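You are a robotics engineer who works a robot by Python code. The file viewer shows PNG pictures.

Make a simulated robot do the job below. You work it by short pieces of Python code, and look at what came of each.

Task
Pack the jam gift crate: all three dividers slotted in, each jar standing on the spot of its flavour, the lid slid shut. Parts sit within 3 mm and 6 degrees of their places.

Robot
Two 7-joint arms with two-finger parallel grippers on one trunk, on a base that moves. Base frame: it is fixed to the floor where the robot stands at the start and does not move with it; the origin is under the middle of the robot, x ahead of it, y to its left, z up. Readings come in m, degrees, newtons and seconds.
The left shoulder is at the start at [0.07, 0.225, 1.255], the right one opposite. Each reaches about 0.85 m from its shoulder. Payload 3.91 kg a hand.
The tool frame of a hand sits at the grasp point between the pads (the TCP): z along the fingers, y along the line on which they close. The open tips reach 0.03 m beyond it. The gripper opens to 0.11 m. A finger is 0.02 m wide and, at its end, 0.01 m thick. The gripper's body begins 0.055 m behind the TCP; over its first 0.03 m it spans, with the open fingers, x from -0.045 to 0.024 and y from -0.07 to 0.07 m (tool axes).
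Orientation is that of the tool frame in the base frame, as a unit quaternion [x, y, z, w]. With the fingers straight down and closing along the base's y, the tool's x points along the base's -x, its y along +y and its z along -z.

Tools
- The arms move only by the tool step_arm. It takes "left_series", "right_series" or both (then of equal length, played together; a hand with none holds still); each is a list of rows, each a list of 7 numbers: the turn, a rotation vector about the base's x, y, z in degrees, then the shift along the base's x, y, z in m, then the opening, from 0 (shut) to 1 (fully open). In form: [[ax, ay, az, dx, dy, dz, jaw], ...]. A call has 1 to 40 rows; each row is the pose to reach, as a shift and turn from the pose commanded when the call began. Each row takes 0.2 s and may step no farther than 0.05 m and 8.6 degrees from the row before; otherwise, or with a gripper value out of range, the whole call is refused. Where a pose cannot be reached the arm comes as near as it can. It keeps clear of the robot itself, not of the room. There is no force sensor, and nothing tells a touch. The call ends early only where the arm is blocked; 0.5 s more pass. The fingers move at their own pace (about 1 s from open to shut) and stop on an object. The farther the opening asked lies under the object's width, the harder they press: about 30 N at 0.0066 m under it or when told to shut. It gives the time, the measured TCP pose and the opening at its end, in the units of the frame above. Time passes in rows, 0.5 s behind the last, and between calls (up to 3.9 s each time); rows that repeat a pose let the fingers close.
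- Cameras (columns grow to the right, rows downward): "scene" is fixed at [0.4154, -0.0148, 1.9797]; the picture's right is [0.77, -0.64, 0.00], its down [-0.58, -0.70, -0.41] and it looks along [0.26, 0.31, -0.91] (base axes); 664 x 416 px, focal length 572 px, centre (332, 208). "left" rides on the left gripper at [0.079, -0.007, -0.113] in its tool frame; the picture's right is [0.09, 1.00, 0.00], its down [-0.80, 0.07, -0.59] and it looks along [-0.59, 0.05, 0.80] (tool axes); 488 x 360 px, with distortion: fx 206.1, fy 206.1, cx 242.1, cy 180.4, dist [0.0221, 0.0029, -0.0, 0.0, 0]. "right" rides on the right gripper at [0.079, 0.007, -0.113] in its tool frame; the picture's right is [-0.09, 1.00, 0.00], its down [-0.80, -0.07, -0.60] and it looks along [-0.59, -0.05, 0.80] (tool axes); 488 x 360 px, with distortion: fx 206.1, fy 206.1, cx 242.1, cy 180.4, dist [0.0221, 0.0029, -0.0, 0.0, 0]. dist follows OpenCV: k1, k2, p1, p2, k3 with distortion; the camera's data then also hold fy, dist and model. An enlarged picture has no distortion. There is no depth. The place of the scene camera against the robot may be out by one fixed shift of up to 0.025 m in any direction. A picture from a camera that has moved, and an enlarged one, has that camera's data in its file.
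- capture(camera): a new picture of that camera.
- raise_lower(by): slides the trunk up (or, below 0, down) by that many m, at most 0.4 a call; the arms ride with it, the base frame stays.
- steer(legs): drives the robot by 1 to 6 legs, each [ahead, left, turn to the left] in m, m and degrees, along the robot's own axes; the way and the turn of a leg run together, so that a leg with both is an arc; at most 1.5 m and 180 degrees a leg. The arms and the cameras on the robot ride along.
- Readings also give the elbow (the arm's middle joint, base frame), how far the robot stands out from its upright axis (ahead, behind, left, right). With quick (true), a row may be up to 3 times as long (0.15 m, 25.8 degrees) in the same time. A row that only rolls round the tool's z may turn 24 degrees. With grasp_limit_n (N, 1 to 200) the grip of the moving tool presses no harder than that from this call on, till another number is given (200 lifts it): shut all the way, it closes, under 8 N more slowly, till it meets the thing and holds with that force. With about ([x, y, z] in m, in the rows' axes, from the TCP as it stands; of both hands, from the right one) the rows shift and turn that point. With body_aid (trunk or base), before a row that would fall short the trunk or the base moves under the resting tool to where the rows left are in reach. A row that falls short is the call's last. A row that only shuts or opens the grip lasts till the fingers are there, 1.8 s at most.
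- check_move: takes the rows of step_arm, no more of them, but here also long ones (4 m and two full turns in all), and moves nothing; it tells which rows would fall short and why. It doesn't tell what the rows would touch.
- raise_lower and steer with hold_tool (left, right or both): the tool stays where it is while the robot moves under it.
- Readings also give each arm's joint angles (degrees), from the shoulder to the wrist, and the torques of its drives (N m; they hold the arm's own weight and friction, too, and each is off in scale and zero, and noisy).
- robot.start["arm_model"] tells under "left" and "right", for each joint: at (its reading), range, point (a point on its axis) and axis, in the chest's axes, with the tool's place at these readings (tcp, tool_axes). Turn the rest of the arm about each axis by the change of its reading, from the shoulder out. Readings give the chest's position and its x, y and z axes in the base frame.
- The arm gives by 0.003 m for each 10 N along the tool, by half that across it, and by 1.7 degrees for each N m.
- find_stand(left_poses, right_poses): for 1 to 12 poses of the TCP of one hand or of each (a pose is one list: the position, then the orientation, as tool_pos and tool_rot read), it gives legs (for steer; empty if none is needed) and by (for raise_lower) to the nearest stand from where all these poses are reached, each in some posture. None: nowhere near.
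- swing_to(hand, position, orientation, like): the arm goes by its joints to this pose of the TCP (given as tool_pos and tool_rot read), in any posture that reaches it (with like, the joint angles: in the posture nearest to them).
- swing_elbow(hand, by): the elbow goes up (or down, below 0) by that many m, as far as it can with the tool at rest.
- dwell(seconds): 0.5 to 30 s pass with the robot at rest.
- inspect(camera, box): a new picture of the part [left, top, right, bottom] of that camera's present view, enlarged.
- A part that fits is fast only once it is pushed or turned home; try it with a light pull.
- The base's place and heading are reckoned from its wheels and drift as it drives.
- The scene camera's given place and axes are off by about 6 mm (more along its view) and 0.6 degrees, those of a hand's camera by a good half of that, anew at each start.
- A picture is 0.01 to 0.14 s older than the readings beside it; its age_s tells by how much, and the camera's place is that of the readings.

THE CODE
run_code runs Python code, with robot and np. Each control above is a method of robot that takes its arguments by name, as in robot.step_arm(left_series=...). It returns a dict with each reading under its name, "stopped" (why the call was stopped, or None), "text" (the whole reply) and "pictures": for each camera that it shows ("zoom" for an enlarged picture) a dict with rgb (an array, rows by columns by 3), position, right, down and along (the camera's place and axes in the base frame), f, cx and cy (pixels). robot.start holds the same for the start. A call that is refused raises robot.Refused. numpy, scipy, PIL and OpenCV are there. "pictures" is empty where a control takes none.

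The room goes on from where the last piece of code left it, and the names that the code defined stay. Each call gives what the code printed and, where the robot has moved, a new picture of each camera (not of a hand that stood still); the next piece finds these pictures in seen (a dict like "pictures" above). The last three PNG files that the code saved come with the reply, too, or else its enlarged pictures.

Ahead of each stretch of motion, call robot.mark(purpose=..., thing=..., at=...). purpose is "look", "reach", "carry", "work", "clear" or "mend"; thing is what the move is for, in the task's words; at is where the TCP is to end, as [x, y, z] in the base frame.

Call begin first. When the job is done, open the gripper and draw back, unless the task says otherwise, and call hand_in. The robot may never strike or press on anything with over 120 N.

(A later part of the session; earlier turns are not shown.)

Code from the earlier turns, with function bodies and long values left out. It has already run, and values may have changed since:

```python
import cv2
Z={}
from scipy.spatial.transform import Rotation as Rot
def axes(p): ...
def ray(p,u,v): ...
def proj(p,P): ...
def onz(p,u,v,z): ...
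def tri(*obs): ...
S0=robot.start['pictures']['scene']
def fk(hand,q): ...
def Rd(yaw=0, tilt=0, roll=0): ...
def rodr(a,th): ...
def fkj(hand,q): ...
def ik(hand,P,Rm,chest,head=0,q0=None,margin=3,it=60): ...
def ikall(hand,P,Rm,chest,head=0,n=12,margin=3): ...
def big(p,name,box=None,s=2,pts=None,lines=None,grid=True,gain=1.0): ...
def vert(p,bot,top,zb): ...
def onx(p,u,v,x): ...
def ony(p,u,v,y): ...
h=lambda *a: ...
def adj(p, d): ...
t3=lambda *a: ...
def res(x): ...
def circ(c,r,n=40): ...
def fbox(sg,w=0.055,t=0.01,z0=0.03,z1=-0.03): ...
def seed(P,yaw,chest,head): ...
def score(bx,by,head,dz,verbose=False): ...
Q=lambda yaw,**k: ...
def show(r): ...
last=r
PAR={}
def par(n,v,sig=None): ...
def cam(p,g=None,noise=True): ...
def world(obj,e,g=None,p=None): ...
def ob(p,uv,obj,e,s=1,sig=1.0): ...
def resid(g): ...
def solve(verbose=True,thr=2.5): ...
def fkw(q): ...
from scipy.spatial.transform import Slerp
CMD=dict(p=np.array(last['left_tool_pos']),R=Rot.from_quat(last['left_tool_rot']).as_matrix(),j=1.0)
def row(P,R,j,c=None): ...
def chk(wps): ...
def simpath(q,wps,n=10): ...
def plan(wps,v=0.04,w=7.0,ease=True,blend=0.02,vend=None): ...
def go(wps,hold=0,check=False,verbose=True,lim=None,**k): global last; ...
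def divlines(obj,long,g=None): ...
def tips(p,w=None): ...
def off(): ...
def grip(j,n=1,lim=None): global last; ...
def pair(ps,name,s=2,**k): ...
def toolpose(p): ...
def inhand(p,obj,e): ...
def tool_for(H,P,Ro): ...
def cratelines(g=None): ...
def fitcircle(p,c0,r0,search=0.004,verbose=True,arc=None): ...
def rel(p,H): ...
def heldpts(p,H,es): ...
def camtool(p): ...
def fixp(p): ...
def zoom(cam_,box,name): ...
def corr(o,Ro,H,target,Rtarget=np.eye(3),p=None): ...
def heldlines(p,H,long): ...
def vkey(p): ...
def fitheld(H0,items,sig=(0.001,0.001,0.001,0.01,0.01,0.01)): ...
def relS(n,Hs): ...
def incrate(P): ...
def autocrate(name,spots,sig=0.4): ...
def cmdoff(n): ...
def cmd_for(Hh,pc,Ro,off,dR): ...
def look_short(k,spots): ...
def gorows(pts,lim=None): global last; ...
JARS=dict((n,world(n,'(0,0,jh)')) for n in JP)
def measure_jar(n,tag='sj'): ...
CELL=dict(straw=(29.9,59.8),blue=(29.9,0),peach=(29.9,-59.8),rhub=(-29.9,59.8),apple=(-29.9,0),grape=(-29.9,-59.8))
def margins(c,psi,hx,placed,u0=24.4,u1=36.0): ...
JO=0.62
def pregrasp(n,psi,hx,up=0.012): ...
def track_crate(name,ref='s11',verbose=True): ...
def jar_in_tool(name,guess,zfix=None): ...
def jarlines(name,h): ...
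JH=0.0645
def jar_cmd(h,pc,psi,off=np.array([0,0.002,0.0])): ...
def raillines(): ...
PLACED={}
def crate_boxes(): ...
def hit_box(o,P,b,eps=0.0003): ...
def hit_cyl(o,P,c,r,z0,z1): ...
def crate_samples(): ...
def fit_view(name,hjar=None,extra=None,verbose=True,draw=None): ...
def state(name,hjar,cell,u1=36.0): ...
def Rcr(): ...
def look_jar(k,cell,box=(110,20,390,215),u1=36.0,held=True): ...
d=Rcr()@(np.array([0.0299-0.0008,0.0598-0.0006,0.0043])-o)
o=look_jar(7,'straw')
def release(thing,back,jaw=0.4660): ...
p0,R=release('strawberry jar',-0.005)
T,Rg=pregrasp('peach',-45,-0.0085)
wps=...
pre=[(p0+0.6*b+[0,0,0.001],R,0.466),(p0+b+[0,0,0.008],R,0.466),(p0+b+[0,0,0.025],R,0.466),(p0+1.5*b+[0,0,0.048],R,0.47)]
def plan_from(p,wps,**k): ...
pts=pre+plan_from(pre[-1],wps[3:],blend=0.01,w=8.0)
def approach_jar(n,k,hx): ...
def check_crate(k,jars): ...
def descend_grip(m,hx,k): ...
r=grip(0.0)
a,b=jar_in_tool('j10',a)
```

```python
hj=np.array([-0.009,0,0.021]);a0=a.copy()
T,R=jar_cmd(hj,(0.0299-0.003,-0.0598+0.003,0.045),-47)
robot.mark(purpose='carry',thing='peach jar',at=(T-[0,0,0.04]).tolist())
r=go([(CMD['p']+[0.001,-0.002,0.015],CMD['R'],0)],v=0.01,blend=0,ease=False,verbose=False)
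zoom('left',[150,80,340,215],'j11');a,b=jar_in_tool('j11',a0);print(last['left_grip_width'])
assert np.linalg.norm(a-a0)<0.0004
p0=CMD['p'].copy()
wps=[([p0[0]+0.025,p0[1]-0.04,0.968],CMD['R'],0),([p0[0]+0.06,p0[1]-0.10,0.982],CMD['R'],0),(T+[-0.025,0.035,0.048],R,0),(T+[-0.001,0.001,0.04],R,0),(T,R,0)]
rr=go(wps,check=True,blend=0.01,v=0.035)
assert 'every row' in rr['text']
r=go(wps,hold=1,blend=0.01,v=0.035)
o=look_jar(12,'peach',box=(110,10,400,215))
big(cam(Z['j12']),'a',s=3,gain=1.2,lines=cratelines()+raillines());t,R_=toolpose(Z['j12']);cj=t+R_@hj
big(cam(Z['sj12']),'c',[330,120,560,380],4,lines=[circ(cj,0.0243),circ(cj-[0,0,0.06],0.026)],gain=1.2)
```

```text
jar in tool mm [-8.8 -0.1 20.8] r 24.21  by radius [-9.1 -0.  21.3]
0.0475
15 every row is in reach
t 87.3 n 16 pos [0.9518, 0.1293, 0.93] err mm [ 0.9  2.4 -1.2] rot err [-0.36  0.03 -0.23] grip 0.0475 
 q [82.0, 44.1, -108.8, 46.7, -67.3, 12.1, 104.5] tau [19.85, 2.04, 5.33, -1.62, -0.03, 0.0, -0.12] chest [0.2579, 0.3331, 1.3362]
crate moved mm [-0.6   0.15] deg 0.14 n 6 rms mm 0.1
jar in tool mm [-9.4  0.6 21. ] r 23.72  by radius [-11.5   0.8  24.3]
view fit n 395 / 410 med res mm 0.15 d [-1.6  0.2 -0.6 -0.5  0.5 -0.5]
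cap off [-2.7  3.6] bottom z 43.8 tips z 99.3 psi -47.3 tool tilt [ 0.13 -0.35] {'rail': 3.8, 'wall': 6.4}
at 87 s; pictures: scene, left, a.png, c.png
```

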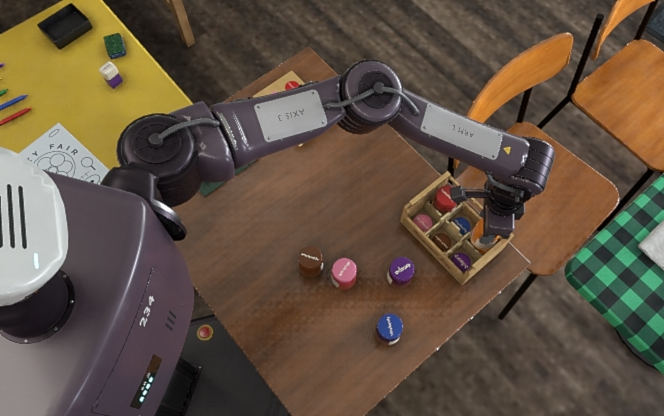

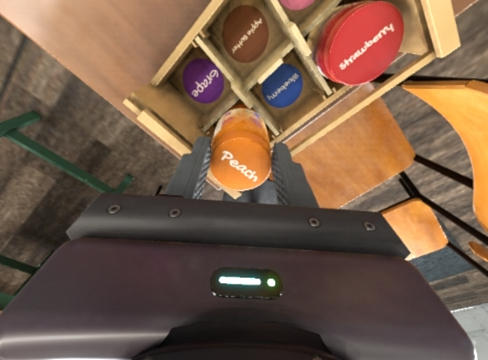

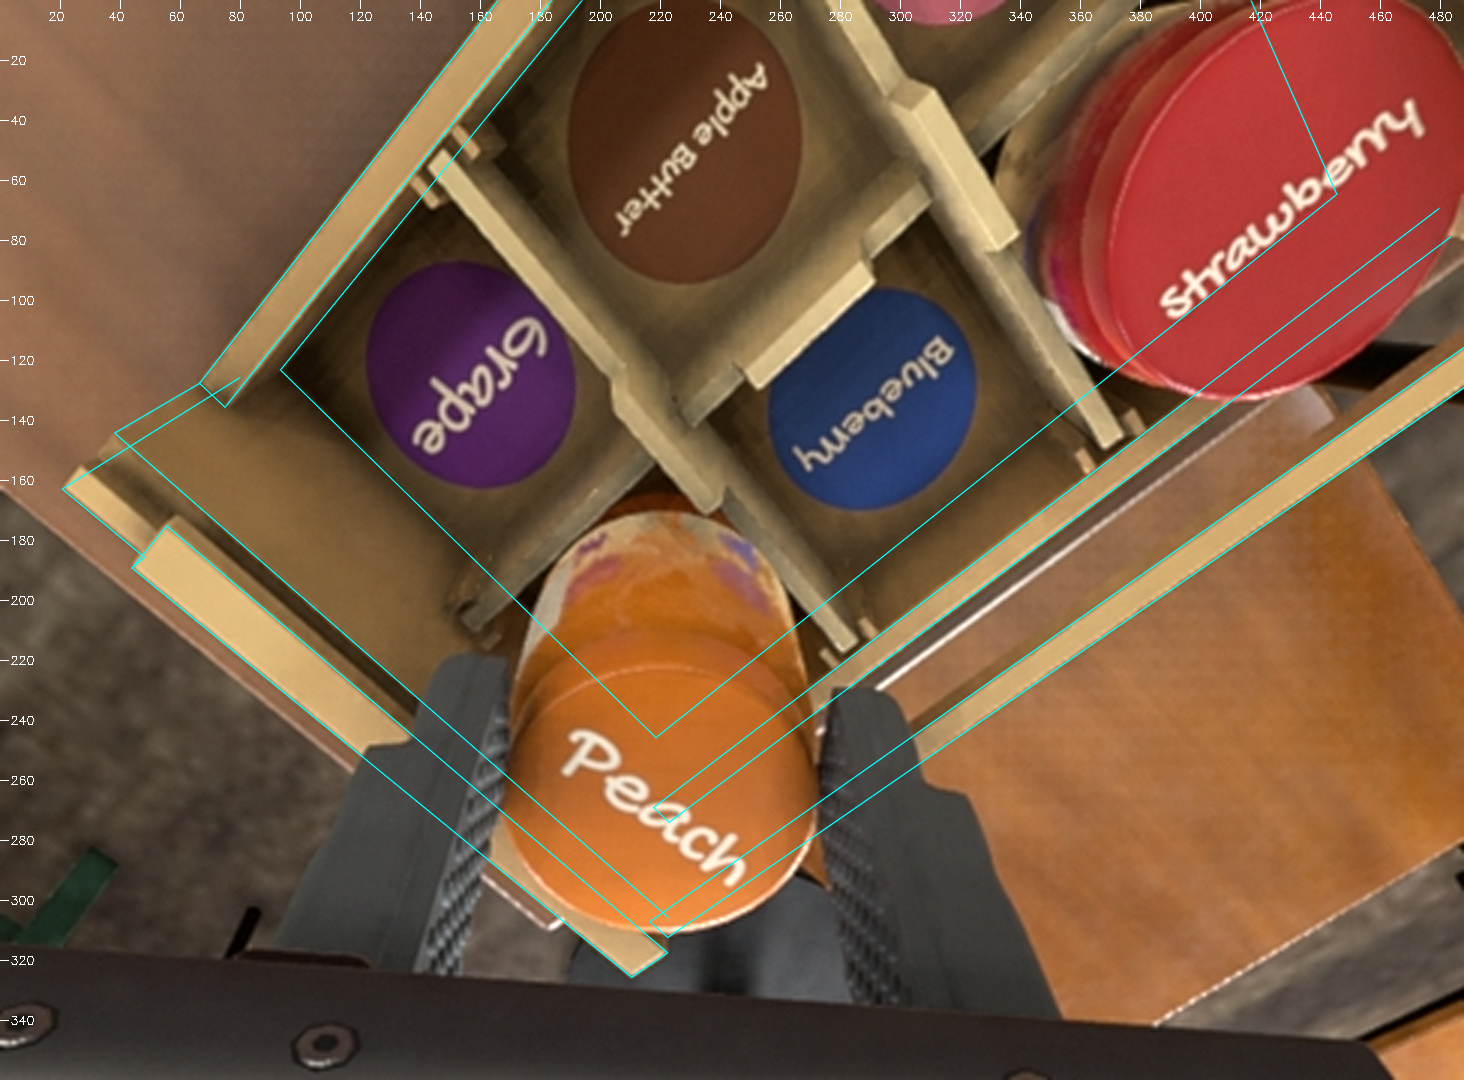

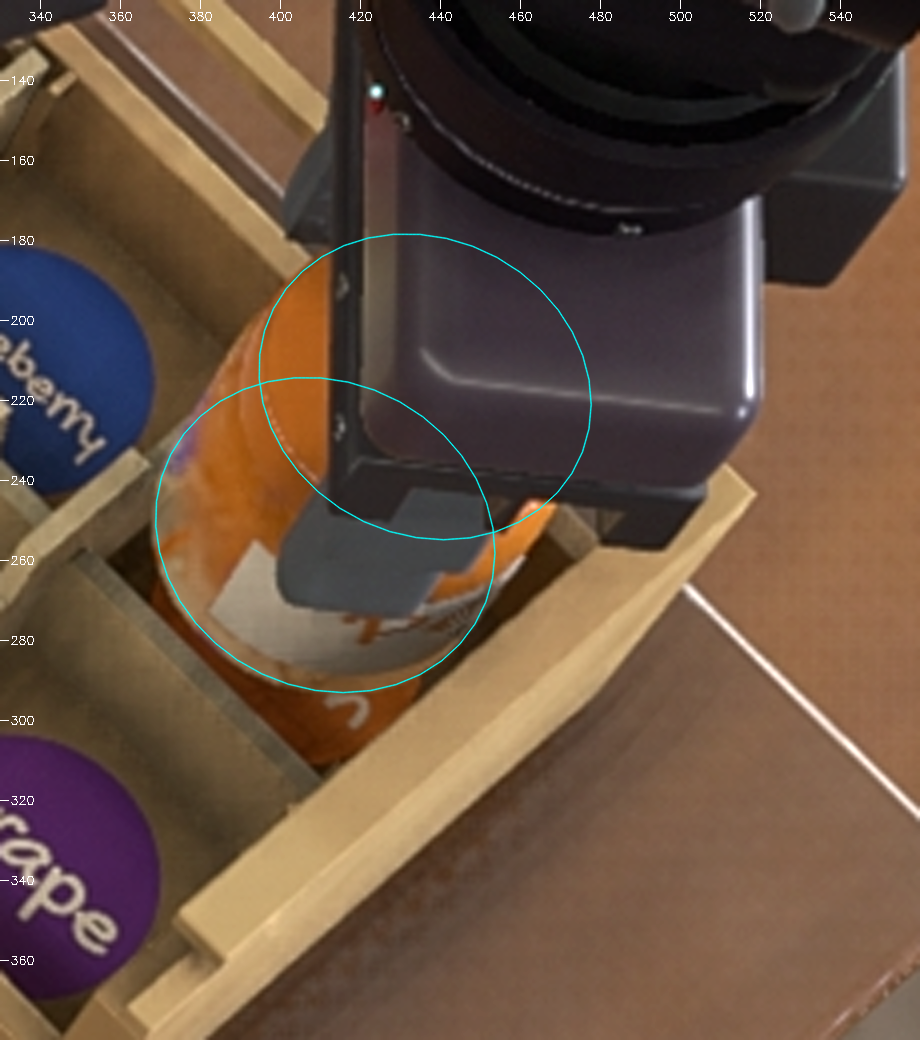

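```python
def slip(ref):
    zoom('left',[150,80,340,215],'_sl');a=Z[ref]['rgb'];b=Z['_sl']['rgb'];p=Z[ref];R=Rot.from_quat(p['tq']).as_matrix();u,v=np.round(proj(cam(p,noise=False),p['tp']+R@hj)[0]).astype(int)
    g=lambda x:x.astype(np.float32).min(2)
    m=cv2.matchTemplate(g(b)[v-48:v+48,u-58:u+58],g(a)[v-40:v+40,u-50:u+50],cv2.TM_CCOEFF_NORMED);_,mx,_,(i,j)=cv2.minMaxLoc(m);print('slip px',i-8,j-8,'score',round(mx,2),'grip',last['left_grip_width'])
def look_jar(k,cell,ref,box=(110,10,400,215),u1=36.0):
    zoom('left',box,'j%d'%k);zoom('scene',[400,165,520,285],'sj%d'%k);track_crate('sj%d'%k);slip(ref)
    fit_view('j%d'%k,hj);return state('j%d'%k,hj,cell,u1)
def lower(cell,offs,z,o,prof):
    d=Rcr()@(np.r_[(np.array(CELL[cell])+offs)/1000,z]-o);p0=CMD['p'].copy();R=CMD['R']
    return gorows([(p0+[d[0]*a,d[1]*a,d[2]*b],R,0) for a,b in prof])
P1=[(.7,.05),(1,.2),(1,.6),(1,1)];P2=[(1,.07),(1,.25),(1,.5),(1,.72),(1,.9),(1,1)]
slip('j11')
r=lower('peach',(-1.0,-0.4),0.032,o,P1)
o=look_jar(13,'peach','j11')
big(cam(Z['j13']),'a',[60,120,380,350],4,gain=1.2)
```

```text
slip px 0 0 score 1.0 grip 0.0475
t 88.6 err [ 0.6  1.9 -0.3] grip 0.0475 tau [19.57, 2.44, 4.82, -1.93, 0.09, -0.17, -0.11]
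crate moved mm [-0.6   0.15] deg 0.14 n 6 rms mm 0.1
slip px 0 0 score 1.0 grip 0.0475
view fit n 375 / 395 med res mm 0.14 d [-1.5  1.4 -1.1  0.1 -0.2 -1.1]
cap off [-0.6 -1.1] bottom z 32.5 tips z 88.0 psi -47.3 tool tilt [-0.   -0.35] {'rail': 1.7, 'wall': 1.6}
at 89 s; pictures: scene, left, a.png
```

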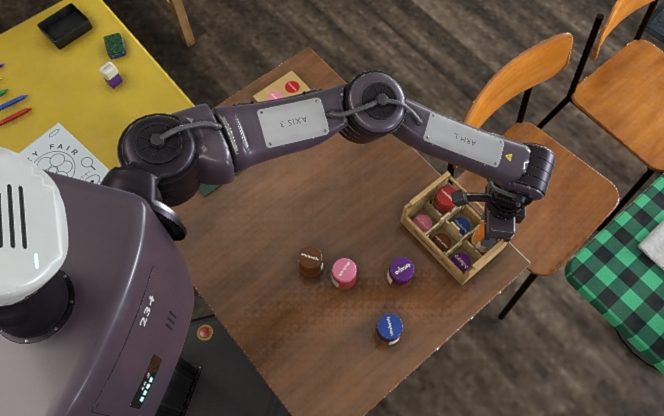

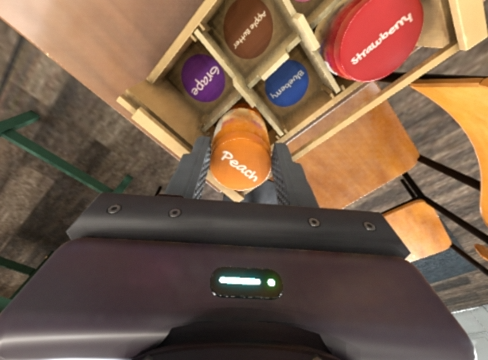

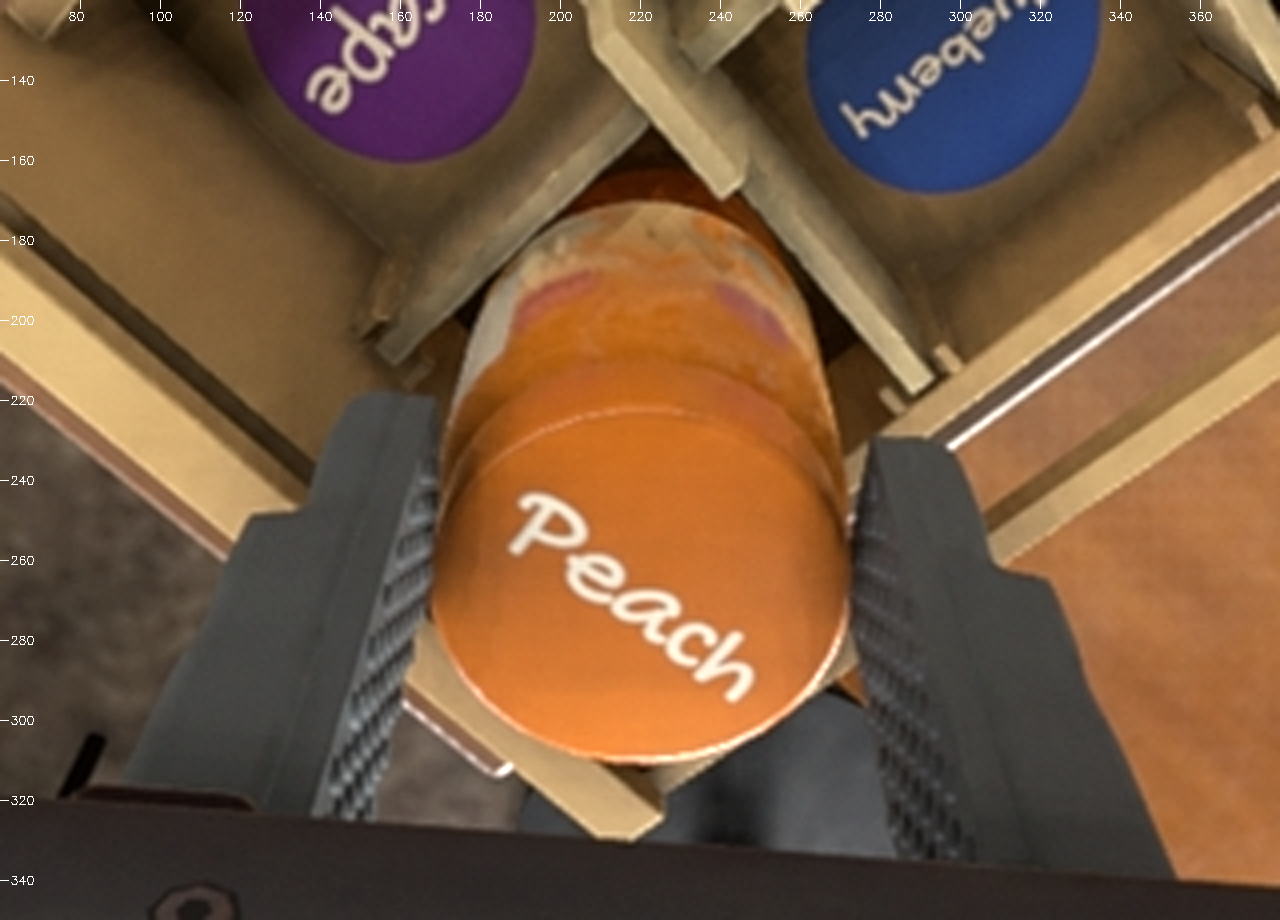

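```python
r=lower('peach',(-1.2,-0.6),0.0048,o,P2)
o=look_jar(14,'peach','j11')
big(cam(Z['j14']),'a',[60,120,380,350],4,gain=1.2)
```

```text
t 90.0 err [1.4 1.4 0.4] grip 0.0475 tau [19.41, 2.12, 3.89, -2.08, 0.04, 0.02, -0.17]
crate moved mm [-0.59  0.24] deg 0.19 n 5 rms mm 0.08
slip px 0 0 score 0.99 grip 0.0475
view fit n 323 / 349 med res mm 0.12 d [-0.6  0.5  0.8 -0.1 -0.4 -0.9]
cap off [-1.  -0.2] bottom z 5.9 tips z 61.3 psi -47.4 tool tilt [ 0.1  -0.48] {'rail': 2.0, 'wall': 2.6}
at 90 s; pictures: scene, left, a.png
```

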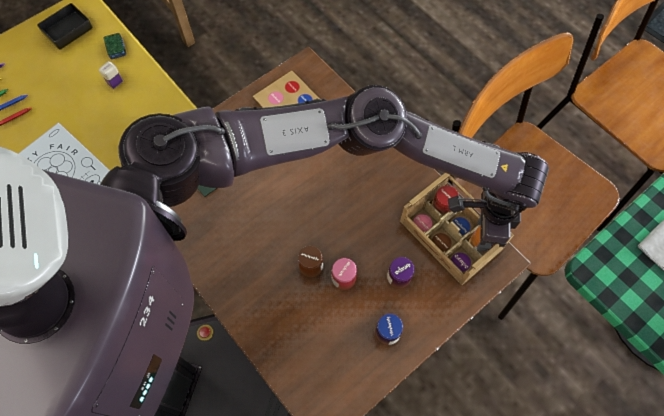

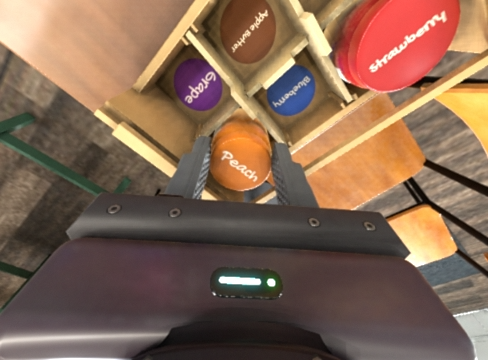

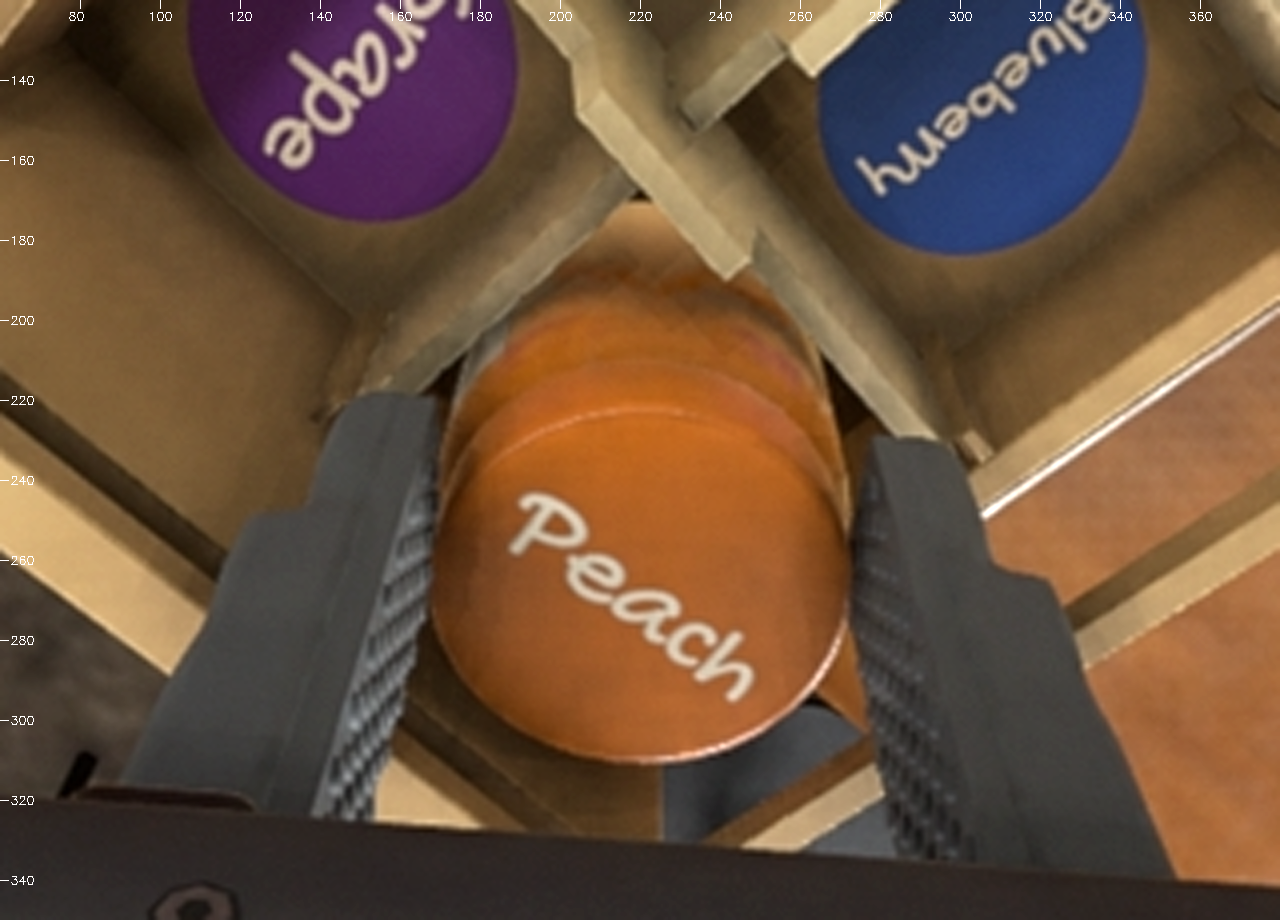

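```python
def next_jar(thing,back,n,name,psi,hx,k):
    p0,R=release(thing,back)
    JARS[n]=measure_jar(n);T,Rg=pregrasp(n,psi,hx);b=back*R[:,0]
    pre=[(p0+0.6*b+[0,0,0.001],R,0.466),(p0+b+[0,0,0.008],R,0.466),(p0+b+[0,0,0.025],R,0.466),(p0+1.5*b+[0,0,0.046],R,0.47)]
    u=pre[-1][0]-T;u[2]=0;u/=np.linalg.norm(u)
    pts=pre+plan_from(pre[-1],[(T+0.025*u+[0,0,0.022],Rg,JO),(T,Rg,JO)],blend=0.01,w=8.0)
    rr=robot.check_move(left_series=[row(*p) for p in pts]);print(len(pts),rr['text']);assert 'every row' in rr['text']
    robot.mark(purpose='reach',thing=name,at=(T-[0,0,0.022]).tolist())
    r=gorows(pts+[pts[-1]]);print(r['left_joint angles'])
    return approach_jar(n,k,hx)
a,b=next_jar('peach jar',0.005,'blue','blueberry jar',-146,0.001,15)
out=check_crate(15,['straw','peach'])
```

```text
t 90.6 grip 0.0514 [0.9536, 0.1248, 0.8918] None [19.3, 2.87, 3.97, -1.57, -0.05, -0.09, -0.08]
blue [675.2 104.3 864.7] 24.41 [675.7 104.5 864.7] 24.03 was [674.6 104.8 864.7]
20 every row is in reach
t 95.9 err [-0.1  2.5 -0.7] grip 0.0683 tau [14.59, 0.85, 6.2, 1.56, 0.05, -0.16, -0.15]
[87.2, 44.0, -118.6, 101.8, -60.3, -8.1, 55.6]
guess [ 2.0684  0.8431 41.2391]
jar in tool mm [ 1.5  0.3 41.2] r 24.08  by radius [ 0.8  0.3 42.7]
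crate moved mm [-0.55  0.11] deg 0.15 n 3 rms mm 0.1
straw off [ 0.9 -0.5] r 24.07
peach off [-0.4  0.1] r 24.18
at 96 s; pictures: scene, left, a.png, c.png
```

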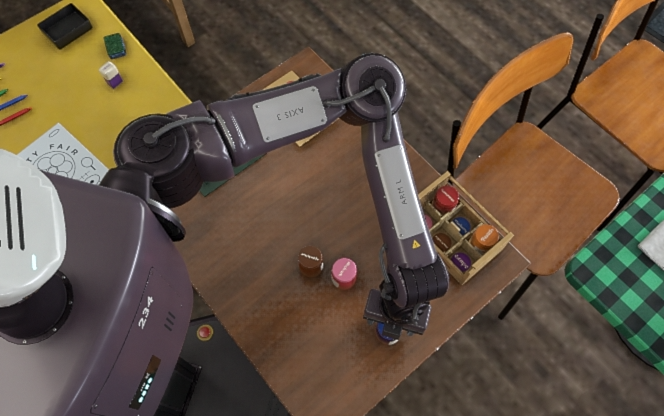

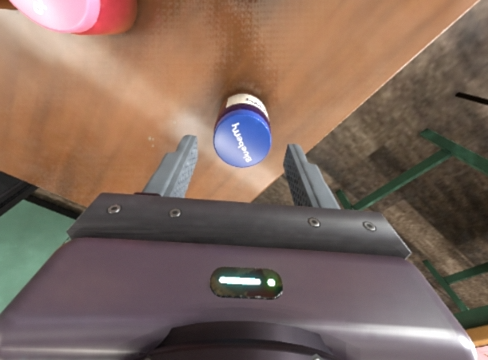

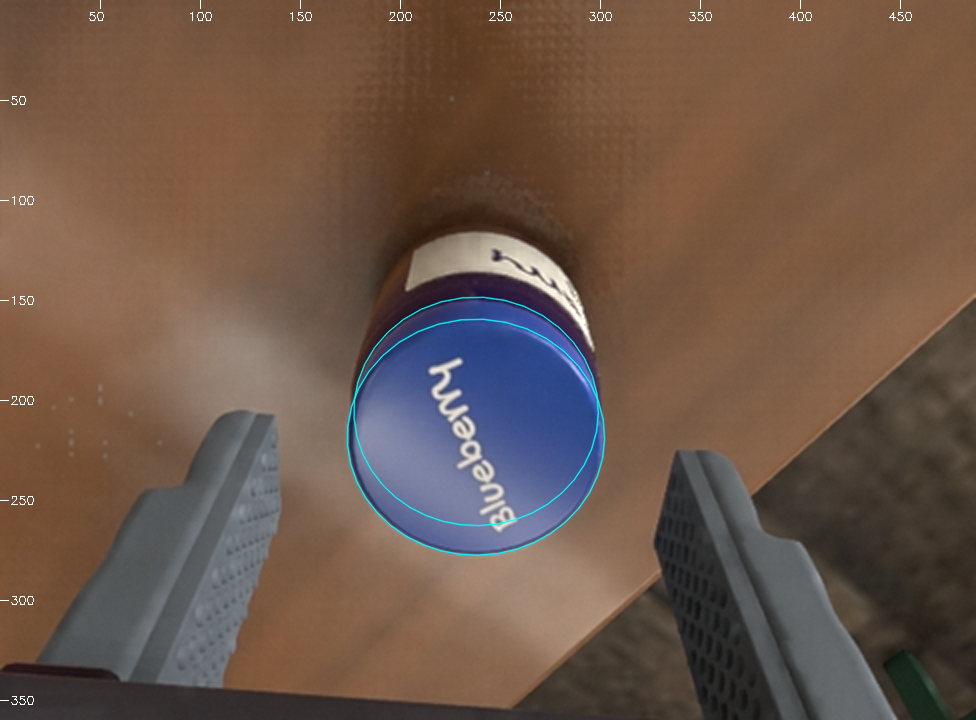

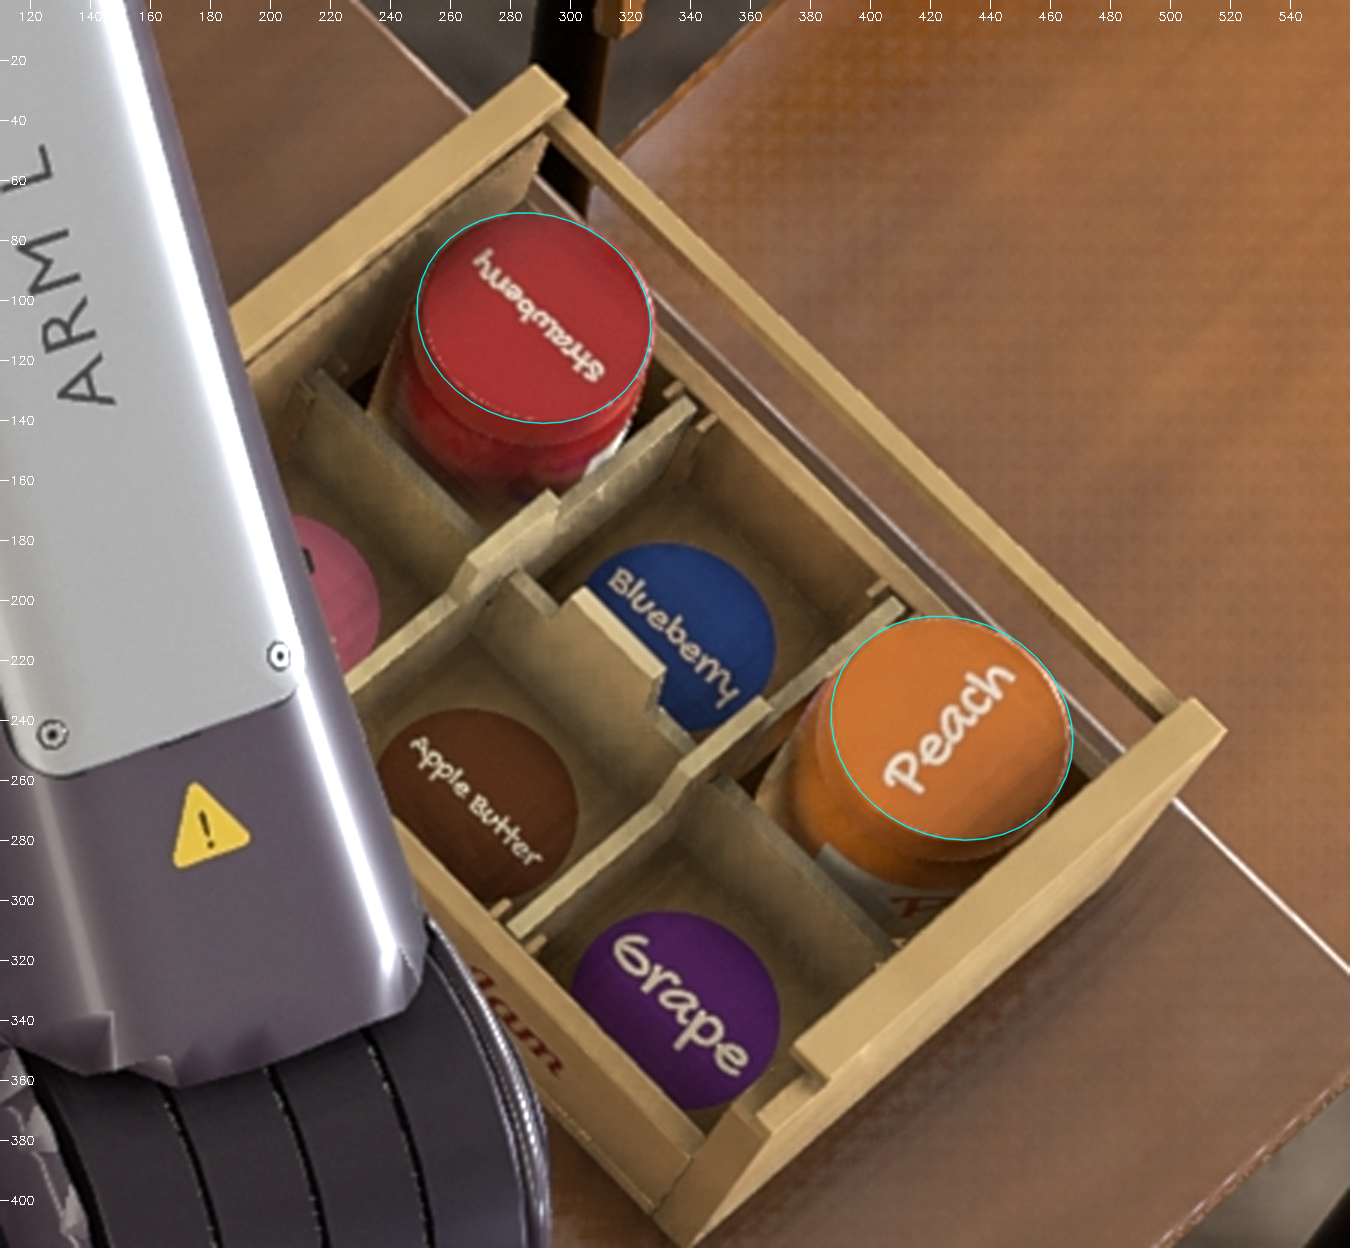

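```python
PLACED['peach']=(np.array(CELL['peach'])+[-0.7,0])/1000
a,b=descend_grip((a+b)/2,0.001,16)
assert abs(a[0]-0.001)<0.002 and abs(a[1])<0.0025
r=grip(0.0)
zoom('left',[150,80,340,215],'j17');a,b=jar_in_tool('j17',a);hj=np.array([a[0],0,0.021])
pl={k:np.array(v)*1000 for k,v in PLACED.items()}
best=max(((min(margins(np.array(CELL['blue'])+[-0.9,0.8],ps,hj[0]*1000,pl).values()),ps) for ps in np.arange(-155,-135,0.5)));print(best);PSI=best[1]
def carry(name,cell,offs,zb,psi,hi=0.972):
    T,R=jar_cmd(hj,np.r_[(np.array(CELL[cell])+offs)/1000,zb],psi);p0=CMD['p'].copy();u=T-p0;u[2]=0;L_=np.linalg.norm(u);u/=L_
    Rm=Slerp([0,1],Rot.from_matrix([CMD['R'],R]))
    wps=[(p0+[0,0,0.03]+0.003*u,CMD['R'],0),(np.r_[(p0+0.015*u)[:2],hi-0.008],Rm(0.1).as_matrix(),0),(np.r_[(p0+0.04*u)[:2],hi],Rm(0.25).as_matrix(),0),(np.r_[(T-0.02*u)[:2],hi],R,0),(np.r_[T[:2],hi-0.008],R,0),(T,R,0)]
    rr=go(wps,check=True,blend=0.008,v=0.035);assert 'every row' in rr['text']
    robot.mark(purpose='carry',thing=name,at=(T-[0,0,zb-0.0053]).tolist())
    return go(wps,hold=1,blend=0.008,v=0.035)
r=carry('blueberry jar','blue',(-3.5,0.5),0.060,PSI,hi=0.976)
o=look_jar(18,'blue','j17',box=(90,10,420,215))
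big(cam(Z['j18']),'a',s=3,gain=1.2,lines=cratelines()+raillines()+[circ(world('c',tuple(PLACED[n])+(PAR['hf']+JH,)),0.0243) for n in PLACED]);t,R_=toolpose(Z['j18']);cj=t+R_@hj
big(cam(Z['sj18']),'c',[230,40,500,320],4,lines=[circ(cj,0.0243),circ(cj-[0,0,0.06],0.026)],gain=1.2)
```

```text
jar in tool mm [ 0.8 -0.5 20.8] r 23.96  by radius [-0.2 -0.4 22.7]
t 98.9 grip 0.0478 [0.6753, 0.1047, 0.8862] None [14.51, 1.22, 5.74, 1.18, -0.21, -0.07, -0.15]
jar in tool mm [ 1.1  0.1 20.8] r 24.14  by radius [ 0.6  0.1 21.7]
(np.float64(1.9871312260268716), np.float64(-147.0))
13 every row is in reach
t 102.8 n 14 pos [0.9555, 0.1792, 0.9472] err mm [0.6 2.1 1. ] rot err [ 0.25 -0.04  0.15] grip 0.0478 
 q [92.5, 52.6, -123.8, 60.2, -62.4, 16.4, 10.0] tau [17.42, -0.24, 5.91, -2.06, 0.03, -0.12, -0.09] chest [0.2589, 0.3318, 1.3341]
crate moved mm [-0.67  0.15] deg 0.1 n 7 rms mm 0.1
slip px 0 0 score 0.84 grip 0.0478
view fit n 609 / 635 med res mm 0.29 d [-0.7  0.4 -0.5 -0.2 -3.5 -1.6]
cap off [-3.9  0.3] bottom z 60.1 tips z 115.6 psi -146.9 tool tilt [0.06 0.16] {'rail': 5.0, 'straw': 4.6, 'peach': 0.6}
at 103 s; pictures: scene, left, a.png, c.png
```

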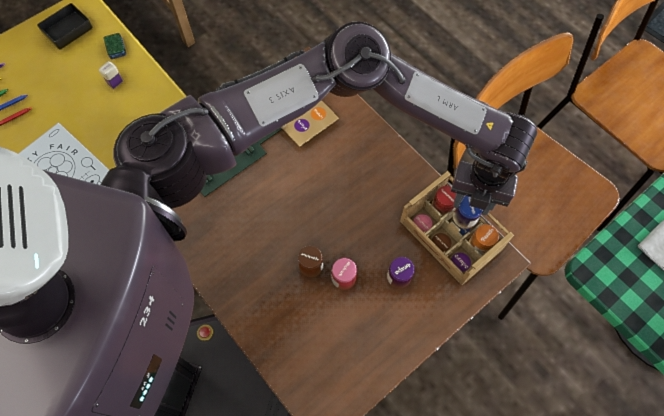

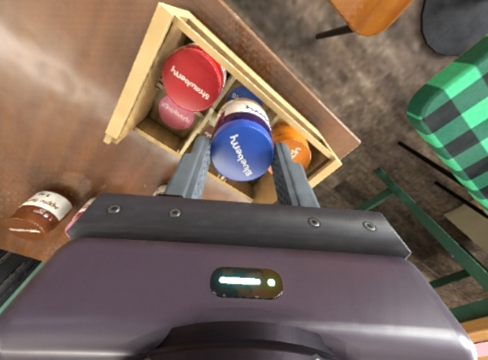

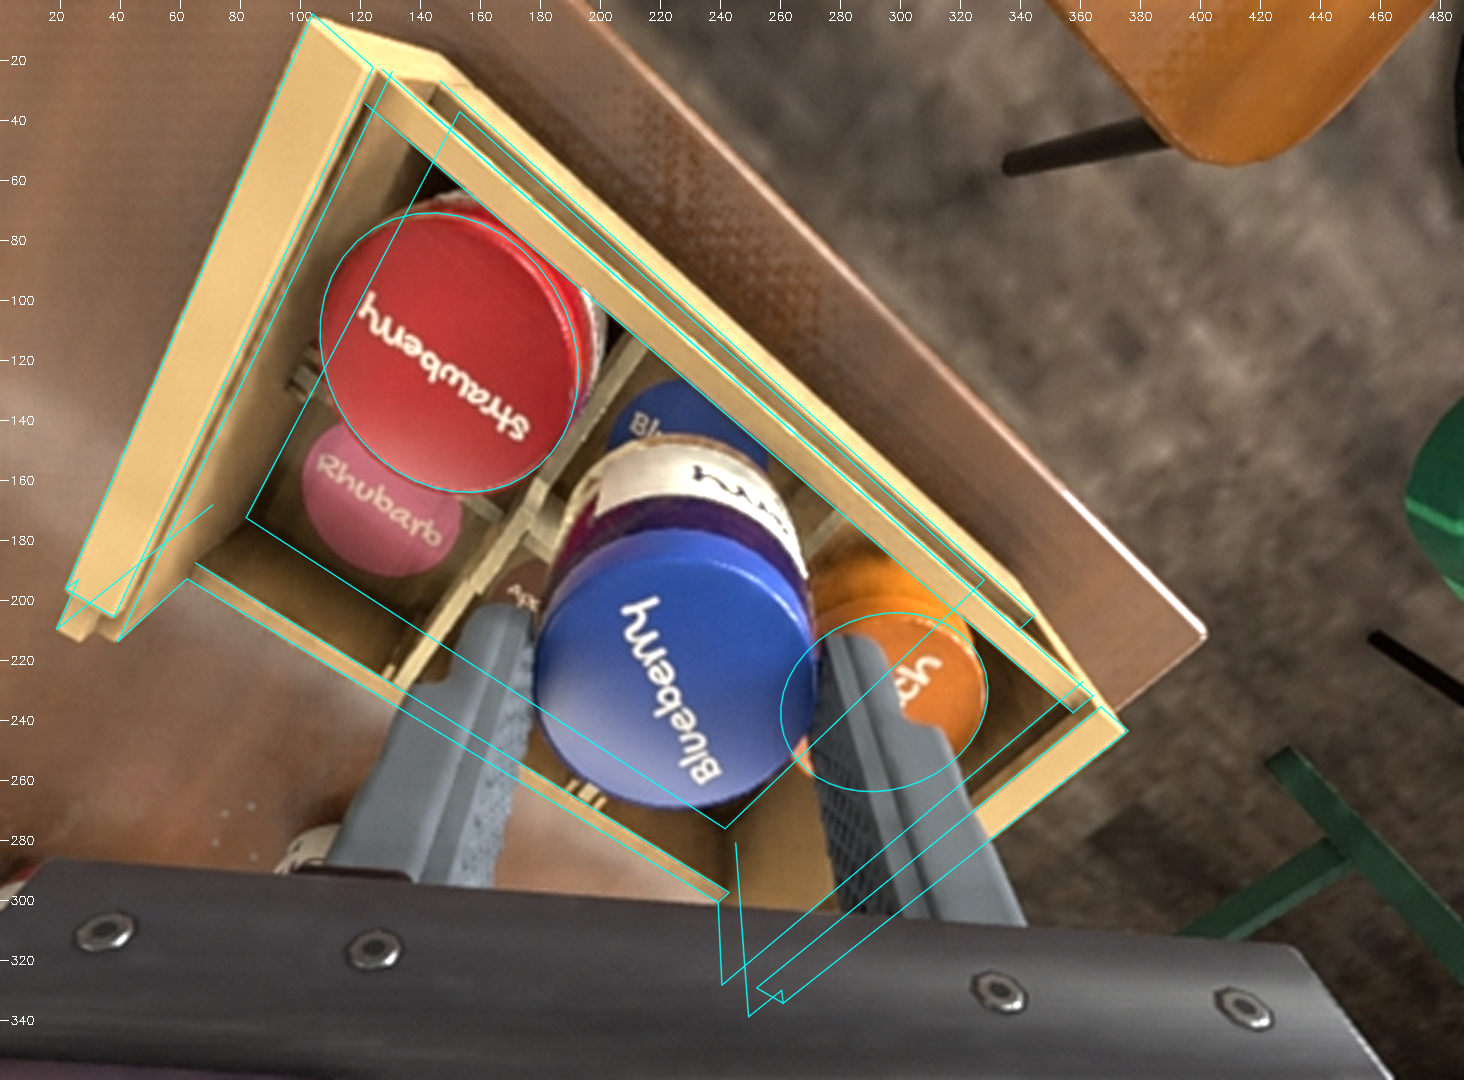

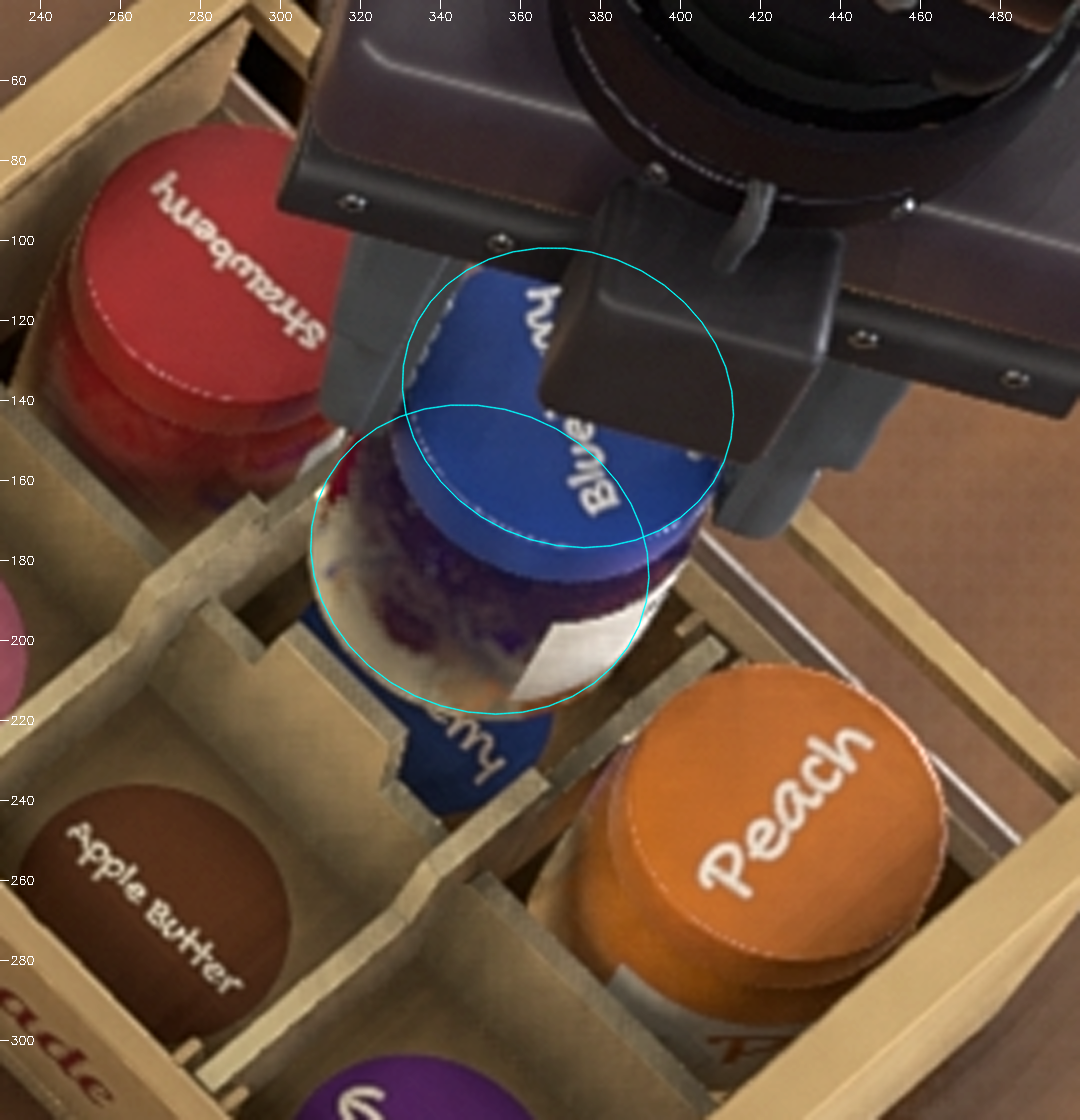

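```python
r=lower('blue',(-0.5,0.7),0.028,o,[(.7,.02),(1,.09),(1,.25),(1,.5),(1,.78),(1,1)])
o=look_jar(19,'blue','j17',box=(90,10,420,215))
zoom('left',[230,100,340,200],'j19z');big(Z['j19z'],'a',s=2,gain=1.2)
```

```text
t 104.5 err [-0.9  2.9 -0.2] grip 0.0478 tau [18.09, 1.02, 5.3, -2.26, -0.04, -0.04, -0.12]
crate moved mm [-0.6   0.17] deg 0.15 n 7 rms mm 0.1
slip px 0 0 score 0.84 grip 0.0478
view fit n 482 / 612 med res mm 0.22 d [0.8 0.  0.5 1.2 0.2 0.3]
cap off [-0.8  1.5] bottom z 27.7 tips z 83.2 psi -146.9 tool tilt [-0.12  0.24] {'rail': 1.9, 'straw': 1.9, 'peach': 2.7}
at 104 s; pictures: scene, left, a.png
```

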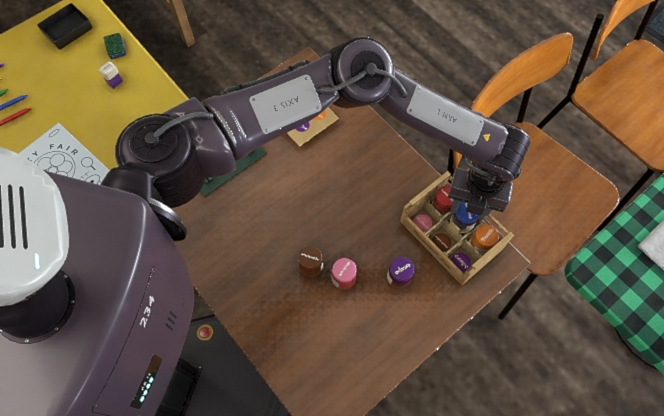

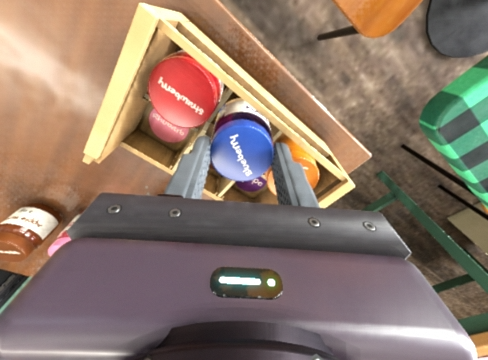

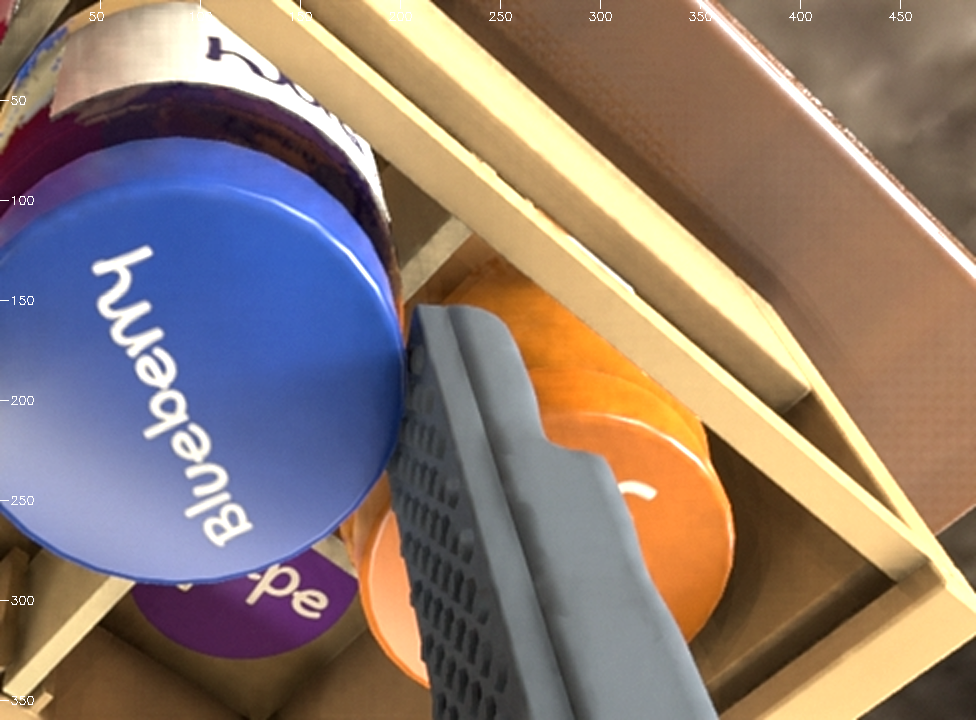

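```python
r=lower('blue',(-0.8,0.6),0.0046,o,[(1,.08),(1,.3),(1,.58),(1,.83),(1,1)])
o=look_jar(20,'blue','j17',box=(60,0,420,215))
big(cam(Z['j20']),'a',s=3,gain=1.2,lines=raillines()+[circ(world('c',tuple(PLACED[n])+(PAR['hf']+JH,)),0.0243) for n in PLACED])
```

```text
t 105.8 err [-0.9  1.5  1.8] grip 0.0478 tau [16.33, 1.38, 4.21, -2.15, -0.02, 0.08, -0.11]
crate moved mm [-0.6   0.17] deg 0.15 n 7 rms mm 0.1
slip px 0 0 score 0.86 grip 0.0478
view fit n 483 / 574 med res mm 0.21 d [ 1.   0.4  1.9  1.2  0.2 -0.1]
cap off [-0.9 -0.4] bottom z 6.8 tips z 62.3 psi -146.9 tool tilt [-0.03  0.06] {'rail': 2.0, 'straw': 3.6, 'peach': 0.9}
at 106 s; pictures: scene, left, a.png
```

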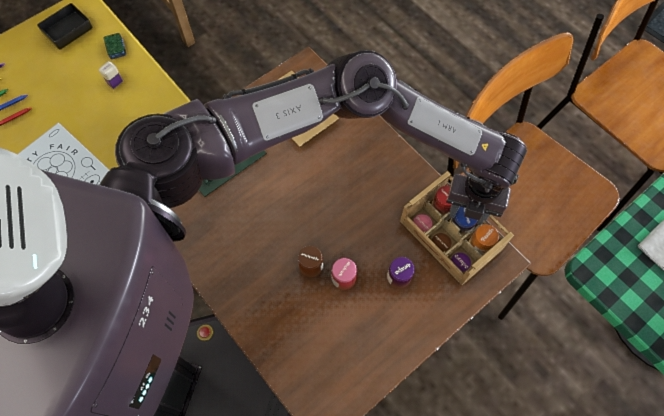

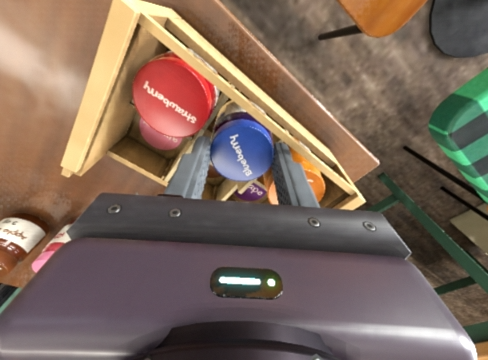

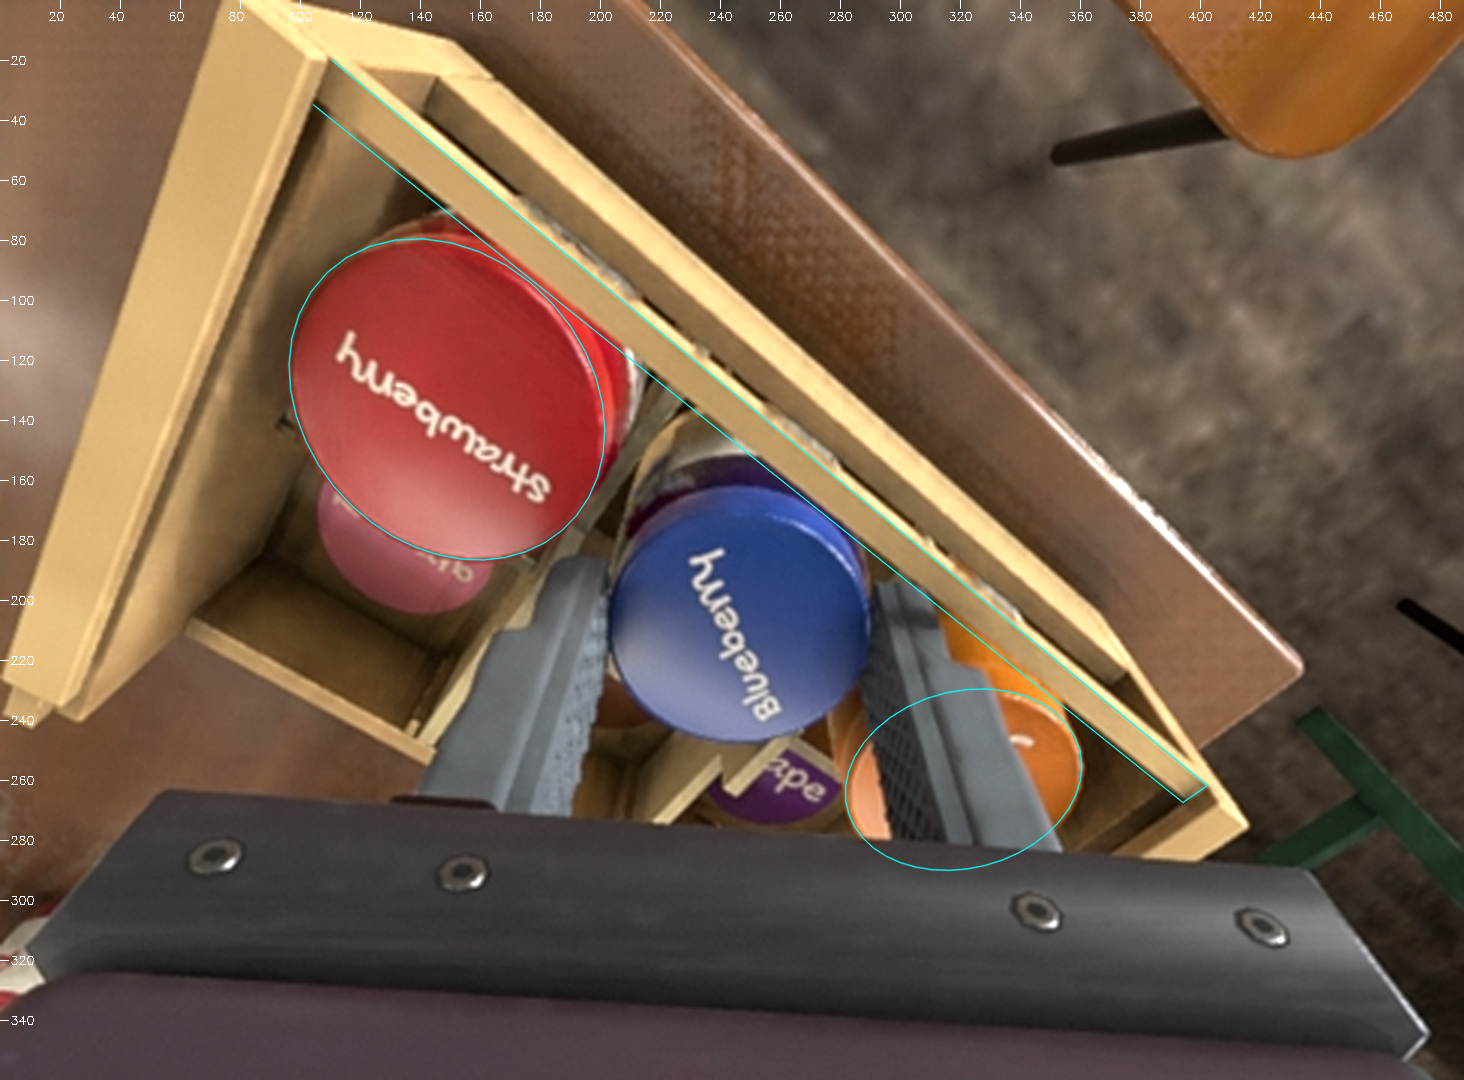

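```python
pl={k:np.array(v)*1000 for k,v in PLACED.items()};pl['blue']=np.array(CELL['blue'])
for n,ps,hx in [('grape',-60,-4),('rhub',-120,4),('apple',-135,0),('apple',-45,0)]: print(n,{k:round(float(v),1) for k,v in margins(CELL[n],ps,hx,pl).items() if v<20})
a,b=next_jar('blueberry jar',0.0,'grape','grape jar',-60,-0.004,21)
out=check_crate(21,['straw','peach','blue'])
```

```text
grape {'wall': 4.7, 'peach': 3.6}
rhub {'wall': 4.7, 'straw': 4.6}
apple {'blue': 8.5}
apple {'blue': 8.5}
t 106.6 grip 0.0509 [0.9581, 0.1788, 0.8907] None [17.3, 2.14, 4.15, -2.14, -0.06, -0.15, -0.11]
grape [773.2 178.1 864.7] 24.46 [773.7 178.3 864.7] 24.1 was [773.  178.7 864.7]
18 every row is in reach
t 111.0 err [-0.5  3.1  1.6] grip 0.0681 tau [13.12, 2.33, 6.91, 1.22, -0.04, 0.05, -0.14]
[77.8, 64.3, -106.1, 99.5, -63.6, -9.5, 119.2]
guess [-4.2834  1.8639 43.0085]
jar in tool mm [-4.2  1.3 43. ] r 24.15  by radius [-4.7  1.3 44. ]
crate moved mm [-0.58  0.16] deg 0.13 n 4 rms mm 0.12
straw off [-0.3 -0.1] r 24.76
peach off [-0.4  0. ] r 24.16
blue off [-1.1 -0.2] r 24.12
at 111 s; pictures: scene, left, a.png, c.png
```

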